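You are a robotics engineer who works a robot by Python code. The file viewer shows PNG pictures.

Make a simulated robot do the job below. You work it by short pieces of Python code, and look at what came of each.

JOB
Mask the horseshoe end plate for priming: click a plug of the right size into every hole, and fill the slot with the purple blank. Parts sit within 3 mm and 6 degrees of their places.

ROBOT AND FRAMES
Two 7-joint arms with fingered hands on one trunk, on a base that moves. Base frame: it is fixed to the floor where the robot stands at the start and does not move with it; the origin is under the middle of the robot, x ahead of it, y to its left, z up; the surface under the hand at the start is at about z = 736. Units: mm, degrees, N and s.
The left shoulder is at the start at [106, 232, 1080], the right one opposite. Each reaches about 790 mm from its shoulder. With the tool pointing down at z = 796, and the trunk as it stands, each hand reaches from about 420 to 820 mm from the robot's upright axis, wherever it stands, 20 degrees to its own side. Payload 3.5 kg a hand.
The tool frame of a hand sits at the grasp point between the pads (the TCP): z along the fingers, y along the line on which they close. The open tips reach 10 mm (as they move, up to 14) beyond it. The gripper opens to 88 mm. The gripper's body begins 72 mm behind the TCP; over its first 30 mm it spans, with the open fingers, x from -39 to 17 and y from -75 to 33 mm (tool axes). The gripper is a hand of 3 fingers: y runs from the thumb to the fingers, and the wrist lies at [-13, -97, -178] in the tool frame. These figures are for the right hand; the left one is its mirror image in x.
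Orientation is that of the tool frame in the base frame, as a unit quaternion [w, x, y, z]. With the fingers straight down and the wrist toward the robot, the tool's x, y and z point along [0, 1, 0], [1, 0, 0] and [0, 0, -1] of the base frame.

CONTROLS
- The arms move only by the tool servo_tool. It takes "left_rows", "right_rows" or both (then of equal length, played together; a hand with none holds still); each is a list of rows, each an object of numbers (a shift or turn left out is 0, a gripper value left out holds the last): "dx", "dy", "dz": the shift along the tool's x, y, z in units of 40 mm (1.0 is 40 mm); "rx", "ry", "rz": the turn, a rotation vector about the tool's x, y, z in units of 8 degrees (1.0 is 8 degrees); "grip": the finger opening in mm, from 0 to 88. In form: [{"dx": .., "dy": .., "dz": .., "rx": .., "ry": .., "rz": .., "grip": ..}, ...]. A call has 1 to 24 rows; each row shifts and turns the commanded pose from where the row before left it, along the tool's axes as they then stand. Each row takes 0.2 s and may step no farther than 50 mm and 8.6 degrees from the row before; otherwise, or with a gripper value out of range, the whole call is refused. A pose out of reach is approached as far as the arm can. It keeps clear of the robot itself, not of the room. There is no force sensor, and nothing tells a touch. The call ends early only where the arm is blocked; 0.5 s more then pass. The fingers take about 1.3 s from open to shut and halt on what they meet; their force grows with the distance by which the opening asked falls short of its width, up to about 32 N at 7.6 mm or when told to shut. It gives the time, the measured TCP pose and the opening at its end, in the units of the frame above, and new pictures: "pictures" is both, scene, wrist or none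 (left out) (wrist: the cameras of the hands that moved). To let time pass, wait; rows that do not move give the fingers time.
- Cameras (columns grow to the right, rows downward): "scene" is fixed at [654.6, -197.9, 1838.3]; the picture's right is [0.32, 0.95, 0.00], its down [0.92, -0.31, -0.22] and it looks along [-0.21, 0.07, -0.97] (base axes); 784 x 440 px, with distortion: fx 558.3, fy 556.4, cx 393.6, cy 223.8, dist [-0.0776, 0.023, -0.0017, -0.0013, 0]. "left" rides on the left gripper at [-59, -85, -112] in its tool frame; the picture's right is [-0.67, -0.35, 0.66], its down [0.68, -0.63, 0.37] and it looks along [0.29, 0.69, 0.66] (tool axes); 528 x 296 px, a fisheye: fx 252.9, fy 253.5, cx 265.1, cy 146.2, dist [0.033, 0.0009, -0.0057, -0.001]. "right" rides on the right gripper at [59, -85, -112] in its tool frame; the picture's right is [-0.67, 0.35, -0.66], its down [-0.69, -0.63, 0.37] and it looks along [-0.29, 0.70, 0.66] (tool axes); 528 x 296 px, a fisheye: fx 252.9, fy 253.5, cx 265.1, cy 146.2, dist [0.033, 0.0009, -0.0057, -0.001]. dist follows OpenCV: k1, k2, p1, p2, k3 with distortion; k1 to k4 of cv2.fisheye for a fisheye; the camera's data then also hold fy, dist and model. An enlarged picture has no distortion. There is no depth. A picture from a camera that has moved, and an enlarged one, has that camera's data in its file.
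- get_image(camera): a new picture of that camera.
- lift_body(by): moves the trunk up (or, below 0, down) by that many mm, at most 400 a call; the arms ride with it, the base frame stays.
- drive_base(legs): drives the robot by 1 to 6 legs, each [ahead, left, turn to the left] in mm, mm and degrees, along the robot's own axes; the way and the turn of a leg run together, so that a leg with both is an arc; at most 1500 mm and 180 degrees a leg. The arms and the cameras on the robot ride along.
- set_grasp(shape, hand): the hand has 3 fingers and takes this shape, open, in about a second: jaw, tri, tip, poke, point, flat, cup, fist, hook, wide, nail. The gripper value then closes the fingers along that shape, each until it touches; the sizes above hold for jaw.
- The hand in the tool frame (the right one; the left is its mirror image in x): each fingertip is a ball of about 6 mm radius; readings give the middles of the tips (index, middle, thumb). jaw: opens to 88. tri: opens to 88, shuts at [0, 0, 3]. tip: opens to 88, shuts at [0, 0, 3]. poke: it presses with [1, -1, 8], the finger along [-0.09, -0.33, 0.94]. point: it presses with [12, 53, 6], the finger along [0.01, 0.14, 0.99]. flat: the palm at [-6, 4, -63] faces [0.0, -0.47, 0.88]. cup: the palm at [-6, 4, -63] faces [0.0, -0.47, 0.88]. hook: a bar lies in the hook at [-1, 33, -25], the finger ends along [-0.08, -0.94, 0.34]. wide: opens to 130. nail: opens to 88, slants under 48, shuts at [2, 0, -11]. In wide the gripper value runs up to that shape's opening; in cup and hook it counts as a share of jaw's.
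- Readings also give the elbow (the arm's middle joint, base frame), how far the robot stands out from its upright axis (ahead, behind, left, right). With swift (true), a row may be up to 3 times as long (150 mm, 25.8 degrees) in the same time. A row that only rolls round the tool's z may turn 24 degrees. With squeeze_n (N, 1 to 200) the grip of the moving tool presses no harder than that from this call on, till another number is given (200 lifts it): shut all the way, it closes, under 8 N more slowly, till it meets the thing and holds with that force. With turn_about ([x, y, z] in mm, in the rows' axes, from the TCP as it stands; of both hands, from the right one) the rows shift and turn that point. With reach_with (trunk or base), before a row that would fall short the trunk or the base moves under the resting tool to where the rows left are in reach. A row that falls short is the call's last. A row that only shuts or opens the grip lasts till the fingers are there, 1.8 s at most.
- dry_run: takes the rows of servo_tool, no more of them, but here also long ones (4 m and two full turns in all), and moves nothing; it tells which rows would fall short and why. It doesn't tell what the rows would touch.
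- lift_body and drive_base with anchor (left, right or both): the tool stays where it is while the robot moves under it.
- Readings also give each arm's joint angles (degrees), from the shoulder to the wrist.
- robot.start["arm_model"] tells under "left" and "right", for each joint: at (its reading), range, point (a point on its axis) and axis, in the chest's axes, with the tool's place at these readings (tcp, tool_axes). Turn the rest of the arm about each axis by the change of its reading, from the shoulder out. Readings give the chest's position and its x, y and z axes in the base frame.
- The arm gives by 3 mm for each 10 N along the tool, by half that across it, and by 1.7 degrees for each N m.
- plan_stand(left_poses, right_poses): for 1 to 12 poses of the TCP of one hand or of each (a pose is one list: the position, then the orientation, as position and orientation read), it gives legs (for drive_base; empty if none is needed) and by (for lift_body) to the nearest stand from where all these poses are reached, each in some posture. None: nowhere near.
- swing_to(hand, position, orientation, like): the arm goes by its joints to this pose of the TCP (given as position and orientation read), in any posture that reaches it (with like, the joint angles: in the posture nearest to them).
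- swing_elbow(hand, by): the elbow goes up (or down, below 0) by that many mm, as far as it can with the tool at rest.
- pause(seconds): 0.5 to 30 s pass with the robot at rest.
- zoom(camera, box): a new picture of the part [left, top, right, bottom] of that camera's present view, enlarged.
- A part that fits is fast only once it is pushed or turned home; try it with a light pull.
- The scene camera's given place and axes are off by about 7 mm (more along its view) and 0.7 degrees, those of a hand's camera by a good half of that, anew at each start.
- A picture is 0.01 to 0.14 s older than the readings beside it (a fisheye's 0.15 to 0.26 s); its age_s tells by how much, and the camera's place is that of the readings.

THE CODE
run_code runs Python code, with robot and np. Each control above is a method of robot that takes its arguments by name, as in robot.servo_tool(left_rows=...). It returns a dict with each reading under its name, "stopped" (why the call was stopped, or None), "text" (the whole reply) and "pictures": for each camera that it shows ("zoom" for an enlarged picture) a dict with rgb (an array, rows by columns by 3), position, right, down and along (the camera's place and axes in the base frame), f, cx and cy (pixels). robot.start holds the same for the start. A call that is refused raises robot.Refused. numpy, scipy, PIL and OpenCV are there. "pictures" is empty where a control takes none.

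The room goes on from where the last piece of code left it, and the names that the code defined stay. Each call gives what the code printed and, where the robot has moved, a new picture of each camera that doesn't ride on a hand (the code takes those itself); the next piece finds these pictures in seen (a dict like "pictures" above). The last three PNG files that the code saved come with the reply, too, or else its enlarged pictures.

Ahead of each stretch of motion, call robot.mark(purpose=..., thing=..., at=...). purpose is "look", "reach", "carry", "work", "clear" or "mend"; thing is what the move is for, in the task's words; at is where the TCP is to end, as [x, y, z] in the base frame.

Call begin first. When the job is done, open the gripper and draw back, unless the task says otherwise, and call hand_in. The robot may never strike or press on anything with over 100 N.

Request:
begin()

```text
The code runs in /workdir/runs/start0.
t: 0.0
left_position: [549.0, -63.2, 1072.7]
left_orientation: [0.0, 0.707, 0.707, 0.0]
left_opening: 87.6
left_shape: jaw
left_fingertips: [[-5.2, 49.0, 2.1], [8.9, 50.6, 2.1], [-0.1, -49.7, 1.1]]
left_joint angles: [114.1, 26.4, -55.5, 83.9, 108.8, -129.8, 121.3]
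left_elbow: [402.5, 216.5, 1150.1]
right_position: [366.0, -356.0, 1012.4]
right_orientation: [-0.001, 0.707, 0.707, 0.0]
right_opening: 87.4
right_shape: jaw
right_fingertips: [[4.9, 48.9, 2.1], [-9.3, 50.0, 3.2], [0.2, -49.9, 1.3]]
right_joint angles: [64.5, 147.0, -45.2, 142.4, 123.1, -45.1, 43.1]
right_elbow: [-6.5, -445.6, 1257.4]
trunk travel left (down, up): [-150.0, 305.0]
robot x, y, heading: [0.9, -1.2, 0.1]
stands out: [613.0, 234.0, 300.0, 519.0]
chest position: [46.5, -1.0, 1066.8]
chest axes: [[0.9696, 0.0004, -0.2449], [0.0, 1.0, 0.0014], [0.2449, -0.0014, 0.9696]]
at 0 s; pictures: scene
```

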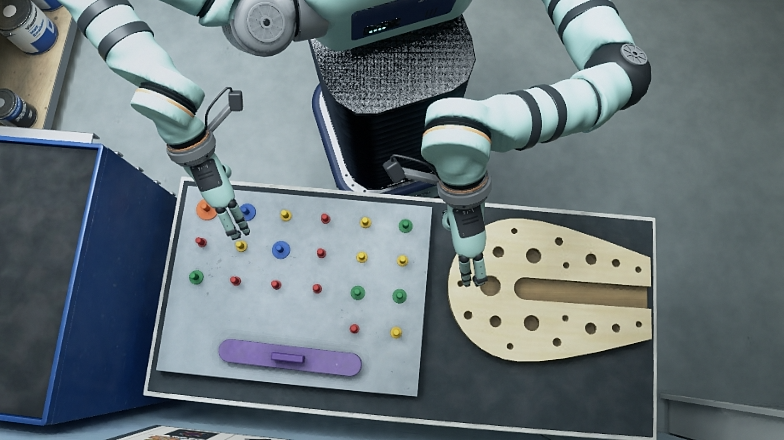

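```python
print(robot.start.keys())
print(robot.start['text'])
print(robot.start['arm_model'])
p=robot.start['pictures']['scene']
print({k:v for k,v in p.items() if k!='rgb'})
z1=robot.zoom(camera='scene',box=[430,195,680,375])
z2=robot.zoom(camera='scene',box=[150,180,440,400])
for z in (z1,z2):
    q=z['pictures']['zoom']; print({k:v for k,v in q.items() if k!='rgb'}, q['rgb'].shape)
print(z1['text'])
```

```text
dict_keys(['stopped', 'text', 't', 'left_position', 'left_orientation', 'left_opening', 'left_shape', 'left_fingertips', 'left_joint angles', 'left_elbow', 'right_position', 'right_orientation', 'right_opening', 'right_shape', 'right_fingertips', 'right_joint angles', 'right_elbow', 'trunk travel left (down, up)', 'robot x, y, heading', 'stands out', 'chest position', 'chest axes', 'pictures', 'arm_model'])
t: 0.0
left_position: [549.0, -63.2, 1072.7]
left_orientation: [0.0, 0.707, 0.707, 0.0]
left_opening: 87.6
left_shape: jaw
left_fingertips: [[-5.2, 49.0, 2.1], [8.9, 50.6, 2.1], [-0.1, -49.7, 1.1]]
left_joint angles: [114.1, 26.4, -55.5, 83.9, 108.8, -129.8, 121.3]
left_elbow: [402.5, 216.5, 1150.1]
right_position: [366.0, -356.0, 1012.4]
right_orientation: [-0.001, 0.707, 0.707, 0.0]
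right_opening: 87.4
right_shape: jaw
right_fingertips: [[4.9, 48.9, 2.1], [-9.3, 50.0, 3.2], [0.2, -49.9, 1.3]]
right_joint angles: [64.5, 147.0, -45.2, 142.4, 123.1, -45.1, 43.1]
right_elbow: [-6.5, -445.6, 1257.4]
trunk travel left (down, up): [-150.0, 305.0]
robot x, y, heading: [0.9, -1.2, 0.1]
stands out: [613.0, 234.0, 300.0, 519.0]
chest position: [46.5, -1.0, 1066.8]
chest axes: [[0.9696, 0.0004, -0.2449], [0.0, 1.0, 0.0014], [0.2449, -0.0014, 0.9696]]
{'left': {'at': [114.08, 26.38, -55.52, 83.85, 108.85, -129.82, 121.25], 'range': [[-66.0, 170.0], [-23.0, 147.0], [-147.0, 147.0], [2.0, 144.0], [-164.0, 164.0], [-164.0, 164.0], [-172.0, 172.0]], 'point': [[36.5, 174.5, 0.3], [54.6, 233.7, 27.1], [135.9, 236.7, 66.4], [322.3, 216.6, 166.9], [347.1, 134.8, 210.5], [344.2, -47.3, 278.6], [387.1, -47.3, 244.2]], 'axis': [[0.0006, -0.9558, -0.2942], [-0.4109, -0.2684, 0.8713], [-0.8999, -0.0338, -0.4348], [0.4215, -0.3237, -0.8471], [0.0151, 0.9365, -0.3504], [-0.8534, 0.4484, -0.2658], [-0.7803, 0.0009, 0.6254]], 'slides': [False, False, False, False, False, False, False], 'tcp': [482.0, -60.2, 130.2], 'tool_axes': [[-0.0004, 1.0, -0.0019], [0.9691, 0.0009, 0.2469], [0.2469, -0.0018, -0.9691]]}, 'right': {'at': [64.53, 146.96, -45.22, 142.4, 123.11, -45.15, 43.09], 'range': [[-66.0, 170.0], [-23.0, 147.0], [-147.0, 147.0], [2.0, 144.0], [-164.0, 164.0], [-164.0, 164.0], [-172.0, 172.0]], 'point': [[36.3, -171.5, 0.8], [54.3, -235.5, 11.8], [1.9, -294.4, 56.0], [-97.3, -441.0, 174.1], [-3.0, -430.0, 188.2], [180.3, -366.9, 174.7], [223.2, -367.0, 140.3]], 'axis': [[-0.0013, -0.9549, 0.2969], [-0.4273, -0.2679, -0.8635], [-0.5793, -0.6521, 0.489], [-0.1856, 0.6897, 0.6999], [0.9433, 0.3246, -0.0697], [0.7593, -0.6333, 0.1496], [0.7803, -0.002, -0.6254]], 'slides': [False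, False, False, False, False, False, False], 'tcp': [318.1, -354.6, 26.3], 'tool_axes': [[0.0015, 1.0, -0.0013], [0.9691, -0.0011, 0.2468], [0.2468, -0.0016, -0.9691]]}}
{'position': array([ 654.6, -197.9, 1838.3]), 'right': array([0.3168, 0.9485, 0.    ]), 'down': array([ 0.9244, -0.3088, -0.2238]), 'along': array([-0.2123,  0.0709, -0.9746]), 'f': 558.3, 'cx': 393.6, 'cy': 223.8, 'fy': 556.4, 'dist': array([-0.0776,  0.023 , -0.0017, -0.0013,  0.    ]), 'model': 'radial', 'age_s': 0.048}
{'position': array([ 654.6, -197.9, 1838.3]), 'right': array([0.3168, 0.9485, 0.    ]), 'down': array([ 0.9244, -0.3088, -0.2238]), 'along': array([-0.2123,  0.0709, -0.9746]), 'f': 1334.6, 'cx': -3.7, 'cy': 69.7, 'age_s': 0.048} (443, 784, 3)
{'position': array([ 654.6, -197.9, 1838.3]), 'right': array([0.3168, 0.9485, 0.    ]), 'down': array([ 0.9244, -0.3088, -0.2238]), 'along': array([-0.2123,  0.0709, -0.9746]), 'f': 1098.8, 'cx': 590.5, 'cy': 87.1, 'age_s': 0.048} (443, 784, 3)
2.39 times; it has an f, cx and cy of its own
at 0 s; pictures: 002_zoom.png, 003_zoom.png
```

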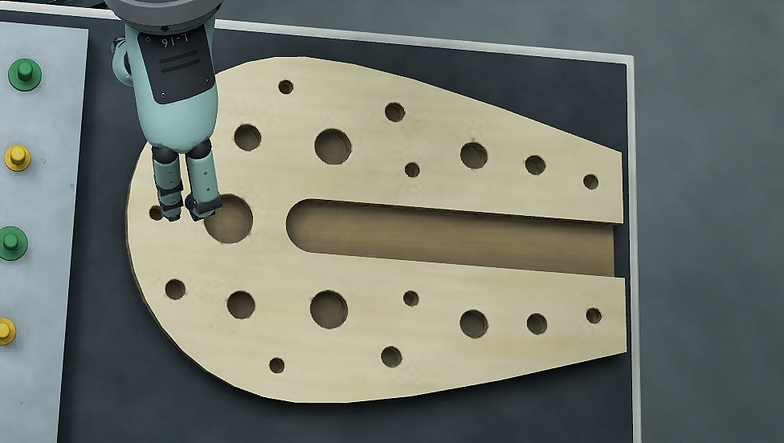

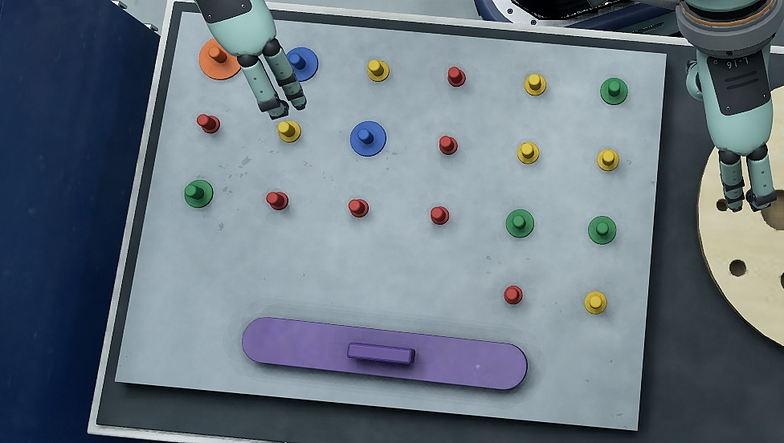

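```python
from PIL import Image
import cv2
Z={}
def zm(name,box,cam='scene',save=True):
    r=robot.zoom(camera=cam,box=box); q=r['pictures']['zoom']; Z[name]=q
    if save: Image.fromarray(q['rgb']).save(name+'.png')
    return q
zm('a',[180,190,310,264]); zm('b',[300,270,430,344]); zm('c',[210,320,370,400])
```

```text
at 0 s; pictures: a.png, b.png, c.png
```

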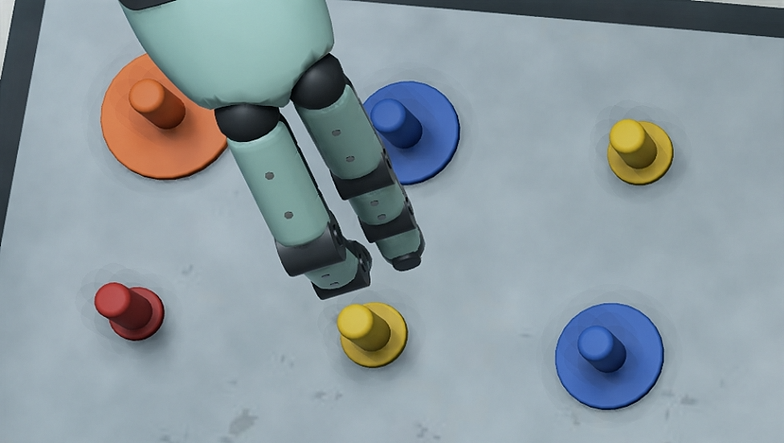

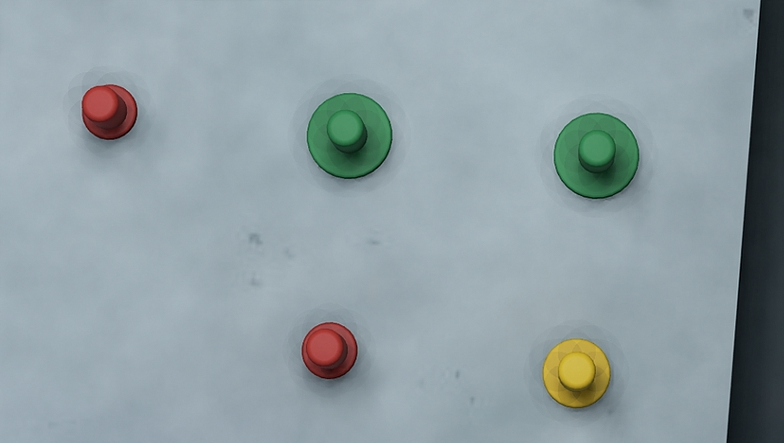

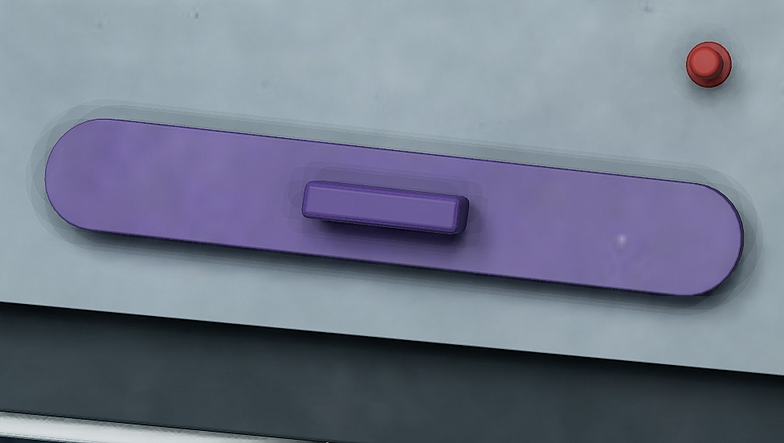

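```python
W={}
for c in ('left','right'):
    r=robot.get_image(camera=c); q=r['pictures'][c]; W[c]=q
    print({k:v for k,v in q.items() if k!='rgb'})
    Image.fromarray(q['rgb']).resize((1056,592),Image.LANCZOS).save(c+'.png')
```

```text
{'position': array([ 463.1, -120.9, 1185. ]), 'right': array([-0.3489, -0.6689, -0.6565]), 'down': array([-0.6307,  0.6857, -0.3635]), 'along': array([ 0.6932,  0.2873, -0.661 ]), 'f': 252.9, 'cx': 265.1, 'cy': 146.2, 'fy': 253.5, 'dist': array([ 0.033 ,  0.0009, -0.0057, -0.001 ]), 'model': 'fisheye', 'age_s': 0.257}
{'position': array([ 281.1, -297.7, 1123.3]), 'right': array([ 0.3486, -0.6704,  0.655 ]), 'down': array([-0.6295, -0.6853, -0.3664]), 'along': array([ 0.6945, -0.2846, -0.6609]), 'f': 252.9, 'cx': 265.1, 'cy': 146.2, 'fy': 253.5, 'dist': array([ 0.033 ,  0.0009, -0.0057, -0.001 ]), 'model': 'fisheye', 'age_s': 0.203}
at 0 s; pictures: left.png, right.png
```

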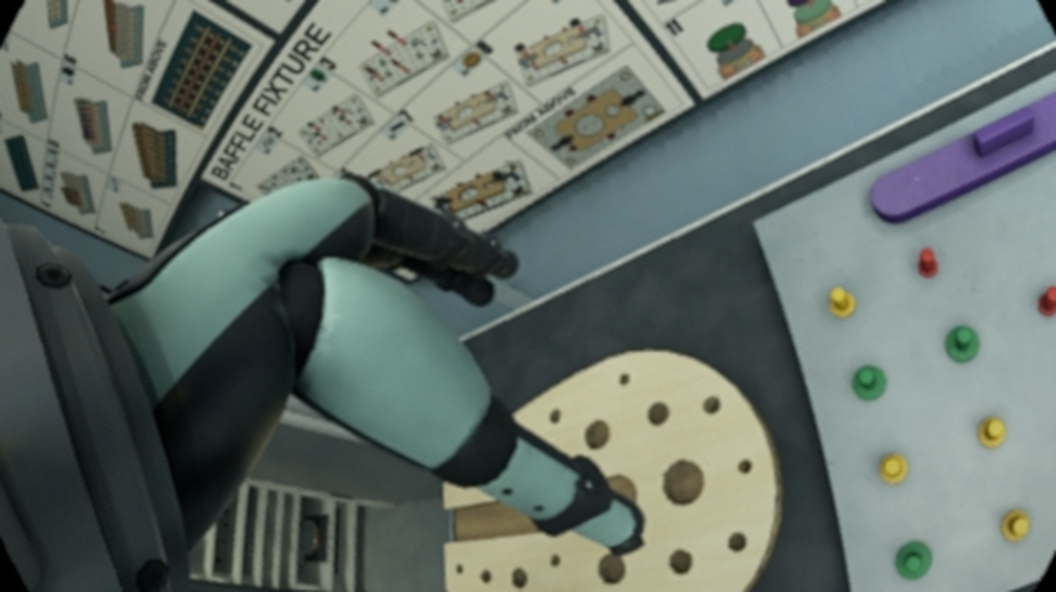

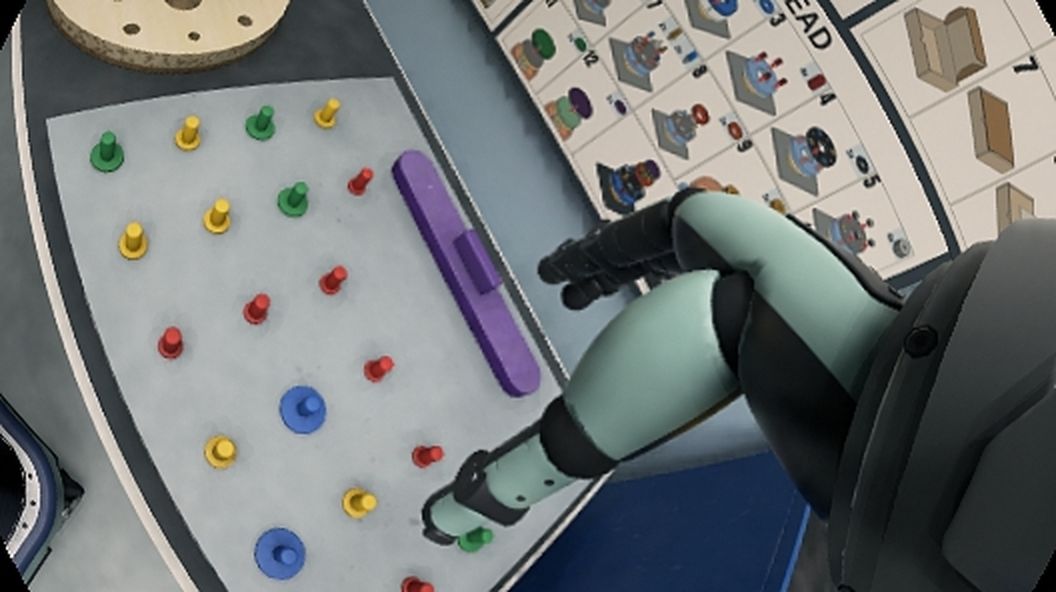

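```python
zm('r1',[30,40,190,130],'right'); zm('r2',[10,0,170,90],'right'); zm('r3',[160,60,320,210],'right')
for k in ('r1','r2','r3'): print({a:v for a,v in Z[k].items() if a!='rgb'},Z[k]['rgb'].shape)
```

```text
{'position': array([ 281.1, -297.7, 1123.3]), 'right': array([ 0.3486, -0.6704,  0.655 ]), 'down': array([-0.6295, -0.6853, -0.3664]), 'along': array([ 0.6945, -0.2846, -0.6609]), 'f': 483.4, 'cx': 675.5, 'cy': 431.9, 'age_s': 0.203} (528, 528, 3)
{'position': array([ 281.1, -297.7, 1123.3]), 'right': array([ 0.3486, -0.6704,  0.655 ]), 'down': array([-0.6295, -0.6853, -0.3664]), 'along': array([ 0.6945, -0.2846, -0.6609]), 'f': 276.6, 'cx': 592.9, 'cy': 592.9, 'age_s': 0.203} (528, 528, 3)
{'position': array([ 281.1, -297.7, 1123.3]), 'right': array([ 0.3486, -0.6704,  0.655 ]), 'down': array([-0.6295, -0.6853, -0.3664]), 'along': array([ 0.6945, -0.2846, -0.6609]), 'f': 772.0, 'cx': 351.4, 'cy': 303.1, 'age_s': 0.203} (528, 528, 3)
at 0 s; pictures: r1.png, r2.png, r3.png
```

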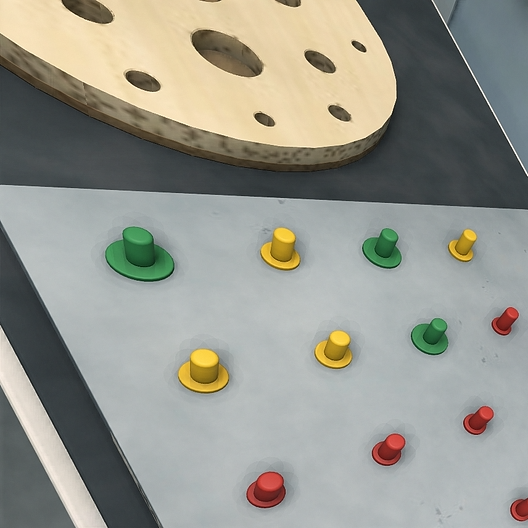

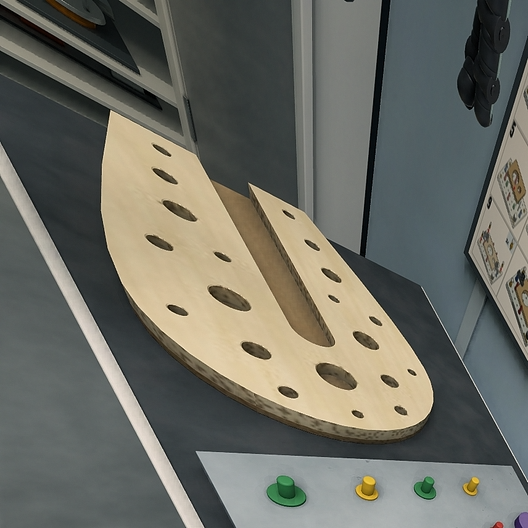

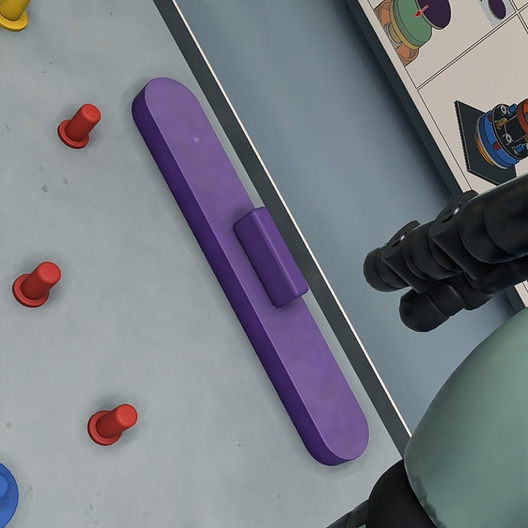

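```python
def ray(q,u,v):
    if 'dist' in q and q.get('model')=='radial':
        K=np.array([[q['f'],0,q['cx']],[0,q['fy'],q['cy']],[0,0,1]])
        x,y=cv2.undistortPoints(np.array([[[u,v]]],float),K,np.array(q['dist']))[0,0]
    elif q.get('model')=='fisheye':
        K=np.array([[q['f'],0,q['cx']],[0,q['fy'],q['cy']],[0,0,1]])
        x,y=cv2.fisheye.undistortPoints(np.array([[[u,v]]],float),K,np.array(q['dist']))[0,0]
    else:
        x=(u-q['cx'])/q['f']; y=(v-q['cy'])/q['f']
    d=x*q['right']+y*q['down']+q['along']
    return np.array(q['position'],float),d/np.linalg.norm(d)
def onz(q,u,v,z):
    o,d=ray(q,u,v); return o+d*(z-o[2])/d[2]
def tri(obs):
    A=np.zeros((3,3));b=np.zeros(3)
    rs=[ray(*o) for o in obs]
    for o,d in rs:
        M=np.eye(3)-np.outer(d,d);A+=M;b+=M@o
    X=np.linalg.solve(A,b)
    return X,[round(float(np.linalg.norm(np.cross(X-o,d))),1) for o,d in rs]
np.set_printoptions(precision=1,suppress=True,linewidth=150)
Z['plate']=z1['pictures']['zoom'];Z['tray']=z2['pictures']['zoom']
S=Z['plate'];T=Z['tray']
print('O hole',tri([(S,228,218),(Z['r1'],227,53),(W['left'],683/2,481/2)]))
print('O hole',tri([(S,228,218),(Z['r1'],227,53)]))
print('red hole',tri([(S,156,213),(Z['r1'],264,119),(W['left'],745/2,466/2)]))
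print('green flange',tri([(T,614,91),(Z['r1'],139,261),(W['left'],913/2,561/2)]))
print('green flange',tri([(Z['b'],596,156),(Z['r1'],381,255),(W['left'],869/2,383/2)]))
print('green top',tri([(Z['b'],596,149),(Z['r1'],387,234),(W['left'],872/2,375/2)]))
print('tray corner',tri([(T,666,53),(Z['r2'],196,451)]))
for n,(u,v) in dict(O=(228,218),rfar=(591,181),rfar2=(594,315),r3=(286,87),r4=(277,365)).items(): print(n,onz(S,u,v,755))
for n,(u,v) in dict(O=(220,58),g=(614,91),g2=(198,193),y=(595,302),bl=(381,353)).items(): print(n,onz(T,u,v,745))
```

```text
O hole (array([596.1,  19.3, 767.2]), [1.4, 1.3, 1.4])
O hole (array([595.4,  18.8, 767. ]), [1.1, 1.1])
red hole (array([573.6, -33.9, 767.6]), [1.9, 0.9, 1.1])
green flange (array([431.3, -98. , 765.5]), [1.1, 0.5, 1.6])
green flange (array([ 559.4, -153. ,  762.4]), [1.5, 1.5, 0.3])
green top (array([ 557.7, -154.2,  789.3]), [2.5, 3.3, 2.6])
tray corner (array([411.9, -36.7, 765.5]), [0.4, 0.4])
O [595.4  20.2 755. ]
rfar [661.1 312.3 755. ]
rfar2 [760.7 270.2 755. ]
r3 [508.8 104.4 755. ]
r4 [716.9  15.8 755. ]
O [ 266.8 -469.6  745. ]
g [427.9 -96.9 745. ]
g2 [ 395.2 -524.6  745. ]
y [ 622.2 -182.5  745. ]
bl [ 602.5 -394.2  745. ]
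at 0 s; pictures: none, as the robot has not moved
```

```python
import time
t0=time.time()
SC=[]
for (l,t) in [(440,208),(440,255),(440,300),(540,208),(540,255),(540,300)]:
    SC.append(zm('p%d_%d'%(l,t),[l,t,l+130,t+73],save=False))
print(time.time()-t0)
for (l,t) in [(180,195),(180,240),(290,195),(290,240),(290,285),(205,320),(280,325)]:
    SC.append(zm('t%d_%d'%(l,t),[l,t,l+130,t+73],save=False))
print([round(q['f']) for q in SC])
Image.fromarray(np.vstack([np.hstack([SC[i]['rgb'],SC[i+3]['rgb']]) for i in range(3)])).save('plate.png')
zm('l1',[260,160,400,296],'left'); zm('l2',[400,110,520,296],'left')
```

```text
2.813624143600464
[3324, 3313, 3283, 3240, 3227, 3213, 3313, 3304, 3358, 3354, 3332, 3268, 3301]
at 0 s; pictures: plate.png, l1.png, l2.png
```

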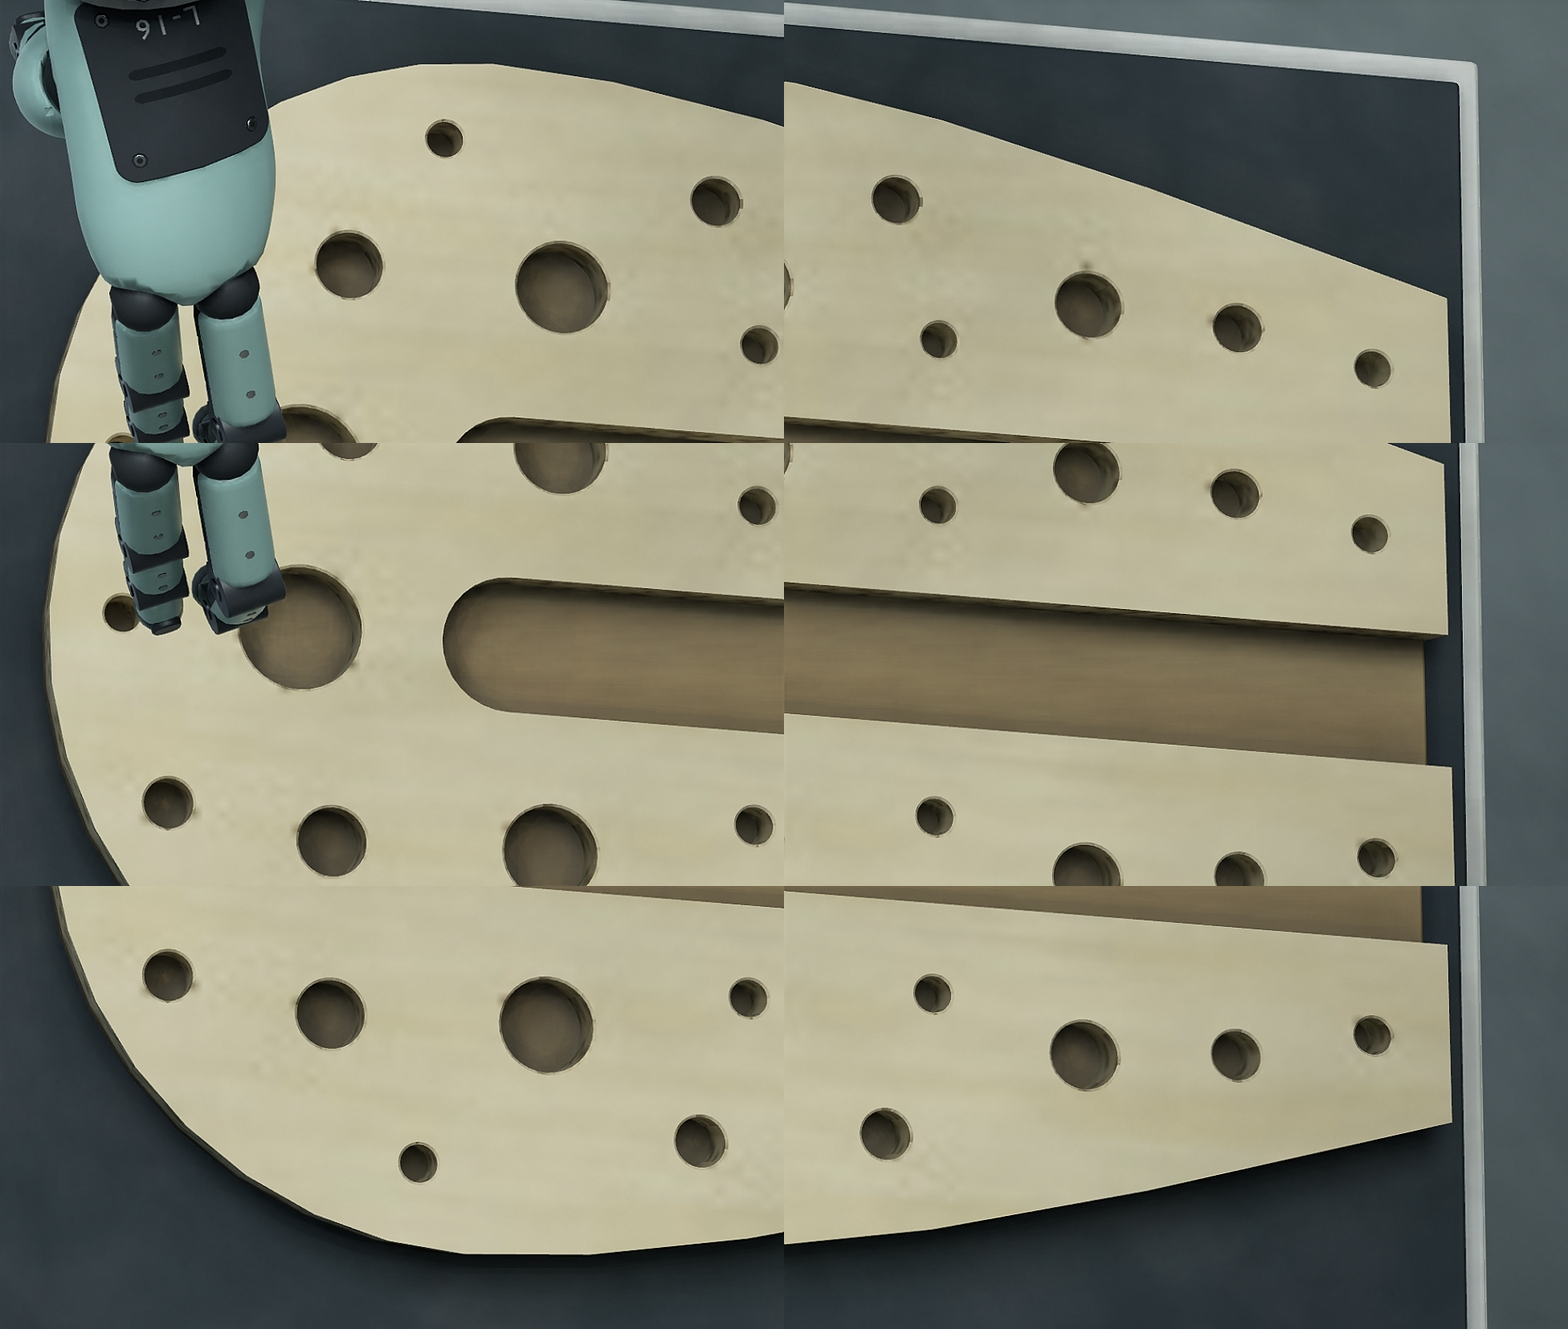

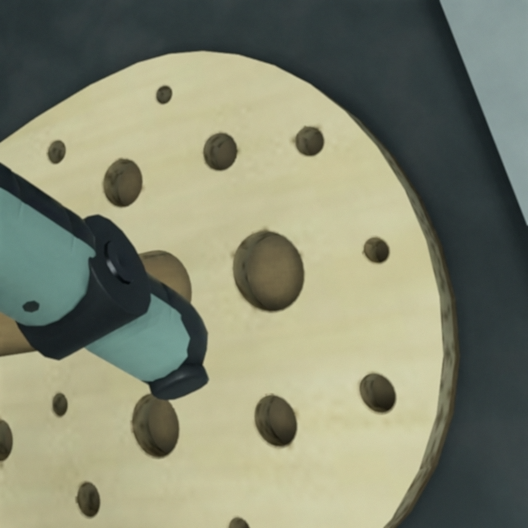

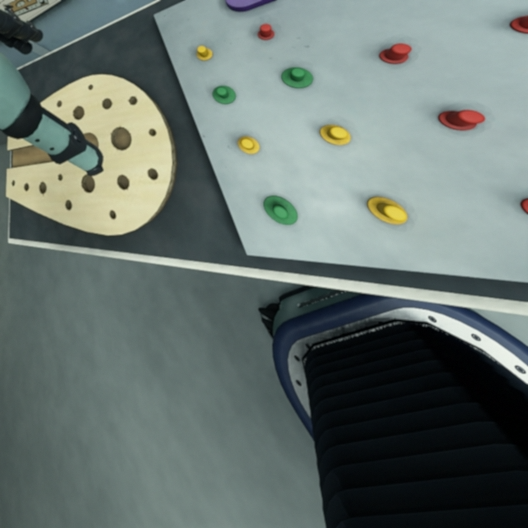

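```python
from scipy import ndimage as ndi
from scipy.optimize import least_squares
from scipy.spatial.transform import Rotation as Rot
def camR(q):
    R=np.array([q['right'],q['down'],q['along']],float).T
    U,_,V=np.linalg.svd(R); return U@V
def proj(q,P):
    P=np.asarray(P,float); C=(P-q['position'])@camR(q)
    if q.get('model')=='fisheye':
        r=np.hypot(C[...,0],C[...,1]); th=np.arctan2(r,C[...,2]); k=q['dist']
        td=th*(1+k[0]*th**2+k[1]*th**4+k[2]*th**6+k[3]*th**8)
        return np.stack([q['f']*td*C[...,0]/r+q['cx'],q['fy']*td*C[...,1]/r+q['cy']],-1)
    x=C[...,0]/C[...,2];y=C[...,1]/C[...,2]
    if q.get('model')=='radial':
        k1,k2,p1,p2,k3=q['dist'];r2=x*x+y*y;s=1+k1*r2+k2*r2*r2
        x,y=x*s+2*p1*x*y+p2*(r2+2*x*x),y*s+p1*(r2+2*y*y)+2*p2*x*y
        return np.stack([q['f']*x+q['cx'],q['fy']*y+q['cy']],-1)
    return np.stack([q['f']*x+q['cx'],q['f']*y+q['cy']],-1)
def samp(q,P):
    uv=proj(q,P); im=q['rgb'].astype(np.float32)
    out=np.stack([ndi.map_coordinates(im[...,c],[uv[...,1],uv[...,0]],order=1,cval=np.nan) for c in range(3)],-1)
    return out
def rect(q,c,half,s=0.1):
    g=np.arange(-half,half,s); X,Y=np.meshgrid(g,g,indexing='ij')
    return np.nan_to_num(samp(q,np.stack([c[0]+X,c[1]+Y,0*X+c[2]],-1))).astype(np.uint8)
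def circfit(pts,c0,r0,tol=0.25,rfix=None):
    rng=np.random.default_rng(0);best=None
    for _ in range(300):
        p=pts[rng.choice(len(pts),3,replace=False)]
        A=np.c_[2*p,np.ones(3)]
        try: s=np.linalg.solve(A,(p**2).sum(1))
        except Exception: continue
        r=np.sqrt(max(s[2]+s[0]**2+s[1]**2,0))
        if abs(r-r0)>0.15*r0+0.5: continue
        e=np.abs(np.hypot(*(pts-s[:2]).T)-r); sc=np.clip(1-(e/tol)**2,0,1).sum()
        if best is None or sc>best[0]: best=(sc,s[0],s[1],r)
    if best is None: return None
    x=np.array(best[1:])
    for _ in range(3):
        m=np.abs(np.hypot(*(pts-x[:2]).T)-x[2])<tol
        x=least_squares(lambda x:np.r_[np.hypot(*(pts[m]-x[:2]).T)-x[2],(0 if rfix is None else 30*(x[2]-rfix))],x).x
    return x,m
def fit_hole(q,c,r,w=3.0,its=2,tol=0.25):
    # outermost edge: plate colour outside, darker inside
    c=np.array(c,float); an=np.linspace(0,2*np.pi,120,endpoint=False)
    for it in range(its):
        rs=np.arange(max(r-w,0.5),r+w,0.05)
        P=np.stack([c[0]+np.outer(np.cos(an),rs),c[1]+np.outer(np.sin(an),rs),np.full((120,len(rs)),c[2])],-1)
        I=samp(q,P).sum(-1); ok=~np.isnan(I).any(1)
        if ok.sum()<50: return None
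        G=ndi.gaussian_filter1d(np.nan_to_num(I),2.5,axis=1,order=1)
        k=G.argmax(1); ok&=(k>1)&(k<len(rs)-2)
        pts=P[np.arange(120),k,:2][ok]
        if len(pts)<20: return None
        f=circfit(pts,c,r,tol)
        if f is None: return None
        x,m=f; c[:2]=x[:2]; r=x[2]; w=1.5
    return c,r,m.sum()/120
ZP=765.
hs=dict(O=(228,218,20),B1=(333,146,15),B2=(329,309,15),G1=(247,137,11),G2=(241,304,11),G3=(473,155,11),G4=(473,323,11),
 Y1=(175,137,8),Y2=(175,289,8),Y3=(395,112,8),Y4=(391,356,8),Y5=(535,164,8),Y6=(537,323,8),
 R0=(156,213,6),R1=(286,87,6),R2=(277,365,6),R3=(412,169,6),R4=(411,298,6),R5=(591,181,6),R6=(594,315,6))
H0={}
for n,(u,v,r) in hs.items():
    c=onz(S,u,v,ZP); res=[]
    for q in SC[:6]:
        f=fit_hole(q,c,r)
        if f and f[2]>0.4: res.append(np.r_[f[0],f[1]*2,f[2]*100])
    print(n,c,[np.round(x,2).tolist() for x in res])
    H0[n]=np.mean(res,0)[:3] if res else c
```

```text
O [596.   18.2 765. ] [[596.68, 18.25, 765.0, 39.59, 77.5]]
B1 [568.2 120.1 765. ] [[568.68, 119.88, 765.0, 29.69, 80.0], [568.67, 119.85, 765.0, 29.78, 46.67]]
B2 [688.9  68.6 765. ] [[689.4, 68.52, 765.0, 29.7, 52.5], [689.43, 68.41, 765.0, 29.68, 78.33]]
G1 [539.   56.3 765. ] [[539.56, 56.6, 765.0, 21.74, 85.83]]
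G2 [663.1   3.9 765. ] [[663.91, 3.67, 765.0, 21.75, 88.33], [663.97, 3.58, 765.0, 21.75, 92.5]]
G3 [611.1 225.3 765. ] [[611.67, 225.81, 765.0, 21.74, 76.67], [611.73, 225.73, 765.0, 21.75, 63.33]]
G4 [735.1 172.6 765. ] [[736.09, 172.92, 765.0, 21.82, 46.67], [736.15, 172.9, 765.0, 21.79, 80.0]]
Y1 [520.4   0.6 765. ] []
Y2 [635.5 -41.7 765. ] [[635.9, -41.74, 765.0, 15.82, 85.83], [635.98, -41.79, 765.0, 15.79, 80.0]]
Y3 [558.  178.7 765. ] [[558.02, 178.43, 765.0, 15.83, 85.83], [557.98, 178.37, 765.0, 15.81, 85.83]]
Y4 [738.2 101.4 765. ] [[739.11, 101.33, 765.0, 15.83, 88.33], [739.17, 101.39, 765.0, 15.81, 85.83]]
Y5 [633.9 270.2 765. ] [[634.81, 270.02, 765.0, 15.81, 80.83], [634.87, 269.88, 765.0, 15.87, 90.0]]
Y6 [751.2 220.6 765. ] [[751.98, 220.16, 765.0, 15.99, 44.17], [751.99, 220.21, 765.0, 15.88, 79.17]]
R0 [573.8 -35.3 765. ] [[574.06, -34.88, 765.0, 11.78, 78.33]]
R1 [510.2 101.6 765. ] [[510.12, 101.55, 765.0, 11.85, 93.33]]
R2 [716.3  13.9 765. ] [[716.8, 13.52, 765.0, 11.82, 91.67]]
R3 [606.  173.9 765. ] [[606.82, 173.91, 765.0, 11.86, 70.83], [606.88, 173.89, 765.0, 11.85, 80.0], [606.75, 173.82, 765.0, 11.88, 71.67], [606.86, 173.8, 765.0, 11.84, 80.0]]
R4 [701.5 133.6 765. ] [[701.95, 133.47, 765.0, 11.84, 86.67], [701.98, 133.3, 765.0, 11.88, 87.5], [701.89, 133.39, 765.0, 11.85, 89.17], [702.01, 133.4, 765.0, 11.85, 89.17]]
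R5 [661.  307.6 765. ] [[661.49, 307.26, 765.0, 11.93, 81.67], [661.56, 307.16, 765.0, 11.91, 87.5]]
R6 [759.7 265.9 765. ] [[760.28, 265.31, 765.0, 11.85, 74.17], [760.39, 265.29, 765.0, 11.91, 69.17]]
at 0 s; pictures: none, as the robot has not moved
```

```python
def chroma(I):
    s=I.sum(-1,keepdims=True)+1e-6; return I/s
def fit_flange(q,c,r,w=3.0,its=2,tol=0.25,rfix=None):
    # outermost edge where the rack's grey gives way to colour
    c=np.array(c,float); an=np.linspace(0,2*np.pi,120,endpoint=False)
    for it in range(its):
        rs=np.arange(max(r-w,0.5),r+w+1,0.05)
        P=np.stack([c[0]+np.outer(np.cos(an),rs),c[1]+np.outer(np.sin(an),rs),np.full((120,len(rs)),c[2])],-1)
        I=samp(q,P); ok=~np.isnan(I).any((1,2))
        if ok.sum()<50: return None
        I=np.nan_to_num(I); bg=np.median(I[ok,-1],0)
        D=np.linalg.norm(I-bg,axis=-1)
        G=-ndi.gaussian_filter1d(D,2.5,axis=1,order=1)
        k=G.argmax(1); ok&=(k>1)&(k<len(rs)-2)
        pts=P[np.arange(120),k,:2][ok]
        if len(pts)<20: return None
        f=circfit(pts,c,r,tol,rfix)
        if f is None: return None
        x,m=f; c[:2]=x[:2]; r=x[2]; w=1.5
    return c,r,m.sum()/120
ps=dict(o=(220,58,22),b1=(301,63,17.5),b2=(368,138,17.5),g1=(614,91,13.5),g2=(602,230,13.5),g3=(519,223,13.5),g4=(198,193,13.5),
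 y1=(608,159,10.5),y2=(595,302,10.5),y3=(535,84,10.5),y4=(528,152,10.5),y5=(378,70,10.5),y6=(289,131,10.5),
 r1=(513,295,8.5),r2=(456,76,8.5),r3=(448,144,8.5),r4=(439,215,8.5),r5=(358,207,8.5),r6=(277,200,8.5),r7=(209,124,8.5))
P0={}
for n,(u,v,r) in ps.items():
    c=onz(T,u,v,ZP); res=[]
    for q in SC[6:]:
        f=fit_flange(q,c,r)
        if f and f[2]>0.35: res.append(np.r_[f[0],f[1]*2,f[2]*100])
    print(n,c,[np.round(x,2).tolist() for x in res])
    P0[n]=np.mean(res,0)[:3] if res else c
for n,uv in dict(c1=(635,57),c2=(640,440)).items(): print(onz(S,*uv,736))
sc=robot.start['pictures']['scene']
for uv in [(181,178),(656,217),(657,440),(144,395)]: print('table',onz(sc,*uv,736))
for uv in [(313,95),(345,188),(420,195)]: print('base',onz(sc,*uv,250))
print('blank',onz(Z['c'],45,175,772),onz(Z['c'],741,240,772),'slot',onz(S,286,225,ZP),onz(S,623,223,ZP),onz(S,625,278,ZP))
```

```text
o [ 273.9 -464.6  765. ] [[274.04, -462.85, 765.0, 46.27, 66.67]]
b1 [ 304.8 -388.5  765. ] [[305.94, -389.72, 765.0, 36.23, 68.33]]
b2 [ 400.  -345.5  765. ] [[400.58, -345.67, 765.0, 35.89, 100.0], [400.64, -345.81, 765.0, 35.89, 94.17]]
g1 [432.1 -98.8 765. ] [[432.16, -99.08, 765.0, 27.91, 100.0]]
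g2 [ 559.7 -154.4  765. ] [[559.63, -154.41, 765.0, 27.8, 100.0], [559.83, -154.42, 765.0, 27.81, 100.0]]
g3 [ 527.6 -229.   765. ] [[528.13, -228.41, 765.0, 27.83, 100.0], [528.3, -228.44, 765.0, 27.83, 86.67]]
g4 [ 399.9 -518.6  765. ] [[400.87, -518.17, 765.0, 28.14, 91.67]]
y1 [ 495.4 -126.5  765. ] [[496.12, -126.94, 765.0, 22.07, 100.0], [496.21, -126.95, 765.0, 22.05, 100.0]]
y2 [ 622.8 -182.7  765. ] [[623.39, -182.53, 765.0, 21.97, 100.0], [623.52, -182.45, 765.0, 21.99, 100.0]]
y3 [ 400.1 -171.6  765. ] [[400.97, -171.77, 765.0, 22.13, 93.33]]
y4 [ 463.7 -199.3  765. ] [[464.45, -199.56, 765.0, 22.05, 100.0], [464.54, -199.58, 765.0, 22.05, 100.0]]
y5 [ 336.3 -317.   765. ] [[337.4, -316.99, 765.0, 22.15, 83.33]]
y6 [ 368.4 -418.   765. ] [[369.08, -417.51, 765.0, 22.15, 82.5], [369.19, -417.6, 765.0, 22.15, 73.33]]
r1 [ 591.5 -255.3  765. ] [[591.59, -255.25, 765.0, 17.87, 100.0], [591.69, -255.18, 765.0, 17.89, 70.83]]
r2 [ 367.1 -244.4  765. ] [[369.23, -244.41, 765.0, 17.98, 80.83]]
r3 [ 430.9 -272.   765. ] [[432.65, -272.2, 765.0, 17.95, 79.17], [432.73, -272.25, 765.0, 17.95, 79.17]]
r4 [ 495.4 -300.7  765. ] [[496.16, -300.07, 765.0, 17.92, 82.5], [496.35, -300.07, 765.0, 17.88, 63.33]]
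r5 [ 462.9 -373.5  765. ] [[464.53, -372.81, 765.0, 17.94, 80.0]]
r6 [ 431.1 -446.9  765. ] [[432.72, -445.48, 765.0, 18.01, 80.0]]
r7 [ 336.3 -491.6  765. ] [[337.42, -490.1, 765.0, 17.99, 73.33], [337.4, -490.17, 765.0, 18.21, 55.0]]
[575.8 400.3 736. ]
[864.  272.8 736. ]
table [ 181.  -507.1  736. ]
table [573.2 401.8 736. ]
table [978.6 225.4 736. ]
table [ 585.3 -682.4  736. ]
base [-159.8 -188.9  250. ]
base [ 159.4 -184.4  250. ]
base [250.2  19.4 250. ]
blank [ 551.  -510.8  772. ] [ 659.4 -263.1  772. ] slot [616.   60.4 765. ] [700.4 318.  765. ] [740.9 301.3 765. ]
at 0 s; pictures: none, as the robot has not moved
```

```python
def q2R(q): return Rot.from_quat([q[1],q[2],q[3],q[0]]).as_matrix()
def R2q(R):
    q=Rot.from_matrix(R).as_quat(); return [float(q[3]),float(q[0]),float(q[1]),float(q[2])]
RD=np.array([[0,1,0],[1,0,0],[0,0,-1.]]).T
def Ryaw(a): return Rot.from_euler('z',a,degrees=True).as_matrix()@RD
AM=robot.start['arm_model']
def fk(h,q):
    m=AM[h];R=np.eye(3);t=np.zeros(3);pts=[]
    for i in range(7):
        p=np.array(m['point'][i]);a=np.array(m['axis'][i]);a=a/np.linalg.norm(a)
        pts.append(R@p+t)
        Ri=Rot.from_rotvec(a*np.radians(q[i]-m['at'][i])).as_matrix()
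        t=t+R@(p-Ri@p);R=R@Ri
    return R@np.array(m['tcp'])+t,R@np.array(m['tool_axes']).T,pts
CP=np.array(robot.start['chest position']);CA=np.array(robot.start['chest axes']).T
for h in ('left','right'):
    p,R,pts=fk(h,AM[h]['at']);print(CA@p+CP,[CA@x+CP for x in pts])
def ik(h,P,R,q0,cp=CP,ca=CA):
    Pc=ca.T@(P-cp);Rc=ca.T@R;lim=np.array(AM[h]['range']);mid=lim.mean(1);hw=(lim[:,1]-lim[:,0])/2
    def f(q):
        p,r,_=fk(h,q);return np.r_[p-Pc,200*Rot.from_matrix(r.T@Rc).as_rotvec(),0.7*((q-mid)/hw)**3]
    s=least_squares(f,np.clip(q0,lim[:,0]+1,lim[:,1]-1),bounds=(lim[:,0],lim[:,1]),max_nfev=60)
    return s.x,np.linalg.norm(s.fun[:6]),np.min(np.minimum(s.x-lim[:,0],lim[:,1]-s.x))
BL=np.array([605,-387,0.]);SL=np.array([668,185,0.])
def pose(p,z,a): return [float(p[0]),float(p[1]),z]+R2q(Ryaw(a))
r=robot.plan_stand(right_poses=[pose(P0['o'],780,-60),pose(P0['g4'],780,-55),pose(P0['g1'],780,0),pose(P0['y3'],780,0),pose(BL,790,-23.7),pose(SL,790,-23.7),pose(H0['R6'],780,20),pose(H0['R5'],780,25),pose(H0['Y1'],780,10)])
print(r['text'])
for st in [(60,260),(80,240)]:
  print(st)
  for n,p in [('o',P0['o']),('g4',P0['g4']),('g1',P0['g1']),('y3',P0['y3']),('BL',BL),('SL',SL),('R6',H0['R6']),('R5',H0['R5']),('Y1',H0['Y1'])]:
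    out=[]
    for a in (-60,-24,0,25,50):
        q,e,mg=ik('right',np.array([p[0]-st[0],p[1]-st[1],780]),Ryaw(a),np.array([60,70,-45,90,120,-70,60.]))
        out.append('%d:%s'%(a,'%d'%mg if e<1.5 else 'x'))
    print(n,out)
```

```text
[ 545.7  -61.2 1074.9] [array([  82. ,  173.5, 1058.4]), array([ 106.1,  232.7, 1080. ]), array([ 194.5,  235.7, 1098.2]), array([ 399.9,  215.5, 1150. ]), array([ 434.6,  133.6, 1186.1]), array([ 448.5,  -48.6, 1252.6]), array([ 481.6,  -48.5, 1208.7])]
[ 361.4 -355.5 1013.9] [array([  81.9, -172.5, 1058.4]), array([ 102. , -236.5, 1064.6]), array([  62.1, -295.5, 1120.2]), array([  -5.2, -442.3, 1258.8]), array([  89.7, -431.3, 1249.4]), array([ 264.1, -368.1, 1191.5]), array([ 297.3, -368.1, 1147.7])]
legs: [[150.0, 150.0, 0.0], [0.0, 0.0, 30.0]]
by: 100.0
(60, 260)
o ['-60:20', '-24:26', '0:0', '25:0', '50:x']
g4 ['-60:38', '-24:32', '0:28', '25:x', '50:x']
g1 ['-60:0', '-24:0', '0:4', '25:10', '50:17']
y3 ['-60:3', '-24:2', '0:7', '25:16', '50:8']
BL ['-60:65', '-24:60', '0:46', '25:x', '50:x']
SL ['-60:7', '-24:44', '0:51', '25:51', '50:58']
R6 ['-60:x', '-24:29', '0:39', '25:43', '50:34']
R5 ['-60:12', '-24:35', '0:44', '25:49', '50:51']
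Y1 ['-60:x', '-24:11', '0:11', '25:16', '50:24']
(80, 240)
o ['-60:18', '-24:24', '0:0', '25:0', '50:0']
g4 ['-60:32', '-24:x', '0:40', '25:x', '50:x']
g1 ['-60:x', '-24:x', '0:0', '25:4', '50:11']
y3 ['-60:x', '-24:x', '0:2', '25:10', '50:14']
BL ['-60:62', '-24:59', '0:58', '25:38', '50:x']
SL ['-60:3', '-24:37', '0:48', '25:47', '50:54']
R6 ['-60:x', '-24:30', '0:38', '25:43', '50:40']
R5 ['-60:8', '-24:34', '0:42', '25:47', '50:51']
Y1 ['-60:x', '-24:7', '0:6', '25:11', '50:18']
at 0 s; pictures: scene
```

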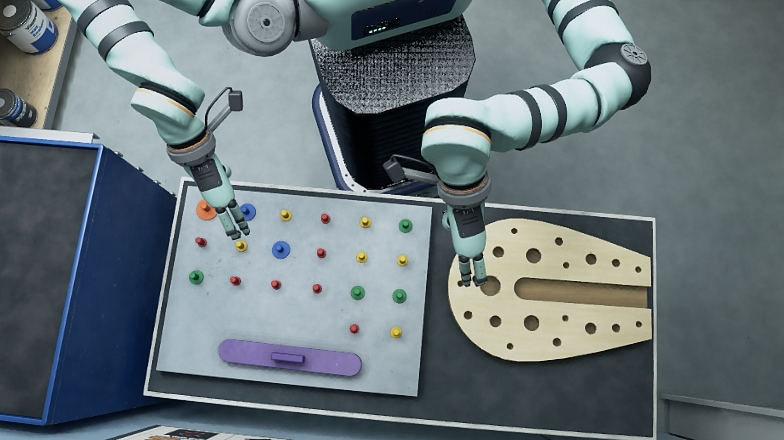

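```python
from scipy.spatial.transform import Slerp
def rows_from(p0,R0,poses,grips=None):
    rows=[];p=np.array(p0,float);R=R0
    for i,(P,Q) in enumerate(poses):
        d=R.T@(np.array(P,float)-p)/40; rv=np.degrees(Rot.from_matrix(R.T@Q).as_rotvec())/8
        row=dict(dx=float(d[0]),dy=float(d[1]),dz=float(d[2]),rx=float(rv[0]),ry=float(rv[1]),rz=float(rv[2]))
        if grips is not None and grips[i] is not None: row['grip']=float(grips[i])
        rows.append(row);p=np.array(P,float);R=Q
    return rows
st0=robot.start
pR=np.array(st0['right_position']);RR=q2R(st0['right_orientation']);pL=np.array(st0['left_position']);RL=q2R(st0['left_orientation'])
def best(h,P,R,cp):
    b=-1
    for q0 in ([60,70,-45,90,120,-70,60.],[40,40,-20,100,90,-90,90.],[64,120,-45,130,123,-45,43.]):
        q,e,mg=ik(h,P,R,np.array(q0),cp=cp)
        if e<1.5: b=max(b,mg)
        if b>20: break
    return int(b)
TG=[('o',P0['o'],-45),('b1',P0['b1'],-35),('g4',P0['g4'],-40),('r2',P0['r2'],-15),('y3',P0['y3'],-10),('g1',P0['g1'],0),('BL',BL,-24),('SL',SL,-24),('R6',H0['R6'],15),('R5',H0['R5'],15),('Y1',H0['Y1'],0)]
for dz in (0,100):
  for st in [(60,260),(20,260),(60,200)]:
    print(dz,st,[(n,best('right',np.array([p[0]-st[0],p[1]-st[1],780]),Ryaw(a),CP+[0,0,dz])) for n,p,a in TG])
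```

```text
0 (60, 260) [('o', 23), ('b1', 34), ('g4', 26), ('r2', 14), ('y3', 7), ('g1', 4), ('BL', 60), ('SL', 44), ('R6', 42), ('R5', 47), ('Y1', 12)]
0 (20, 260) [('o', 24), ('b1', 37), ('g4', 43), ('r2', 19), ('y3', 13), ('g1', 11), ('BL', 47), ('SL', 50), ('R6', 9), ('R5', 44), ('Y1', 20)]
0 (60, 200) [('o', 33), ('b1', 21), ('g4', 31), ('r2', 4), ('y3', 0), ('g1', -1), ('BL', 61), ('SL', 41), ('R6', 29), ('R5', 36), ('Y1', 11)]
100 (60, 260) [('o', 40), ('b1', 36), ('g4', 50), ('r2', 25), ('y3', 19), ('g1', 16), ('BL', 46), ('SL', 47), ('R6', 25), ('R5', 40), ('Y1', 22)]
100 (20, 260) [('o', 41), ('b1', 31), ('g4', 41), ('r2', 30), ('y3', 23), ('g1', 21), ('BL', 25), ('SL', 44), ('R6', -1), ('R5', 35), ('Y1', 30)]
100 (60, 200) [('o', 36), ('b1', 29), ('g4', 49), ('r2', 17), ('y3', 12), ('g1', 11), ('BL', 64), ('SL', 38), ('R6', -1), ('R5', 28), ('Y1', 22)]
at 0 s; pictures: none, as the robot has not moved
```

```python
for dz,st in [(0,(60,260)),(100,(60,260)),(100,(60,220))]:
    poses=[(np.array([p[0]-st[0],p[1]-st[1],780-dz]),Ryaw(a)) for n,p,a in TG]
    rr=rows_from(pR,RR,[(pR+[60,-60,0],RR)]+poses)
    lr=rows_from(pL,RL,[(np.array([450,420,1000.]),Ryaw(0))]*len(rr))
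    try:
        r=robot.dry_run(right_rows=rr,left_rows=lr);print(dz,st,r['text'])
    except robot.Refused as e: print(e)
```

```text
0 (60, 260) every row is in reach
left fingertips at the last pose, as now bent (base frame): [[497.0, 416.0, 999.0], [498.0, 430.0, 998.0], [398.0, 421.0, 1000.0]]
right fingertips at the last pose, as now bent (base frame): [[507.0, -255.0, 779.0], [508.0, -269.0, 778.0], [408.0, -260.0, 780.0]]
100 (60, 260) right hand would fall short: row 2, 3, 4, 5 (row 2: joint 3 at its end (1 is at the shoulder); short by 84.0 mm and 8.0 degrees; another posture of the arm reaches the last pose; with reach_with the robot looks for a place from which the rows are in reach)
left fingertips at the last pose, as now bent (base frame): [[497.0, 416.0, 999.0], [498.0, 430.0, 998.0], [398.0, 421.0, 1000.0]]
right fingertips at the last pose, as now bent (base frame): [[507.0, -255.0, 679.0], [508.0, -269.0, 678.0], [408.0, -260.0, 680.0]]
100 (60, 220) right hand would fall short: row 2, 3, 4, 5, 10 (row 2: joint 3 at its end (1 is at the shoulder); short by 68.0 mm and 7.0 degrees; another posture of the arm reaches the last pose; with reach_with the robot looks for a place from which the rows are in reach)
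left fingertips at the last pose, as now bent (base frame): [[497.0, 416.0, 999.0], [498.0, 430.0, 998.0], [398.0, 421.0, 1000.0]]
right fingertips at the last pose, as now bent (base frame): [[507.0, -215.0, 679.0], [508.0, -229.0, 678.0], [408.0, -220.0, 680.0]]
at 0 s; pictures: scene
```

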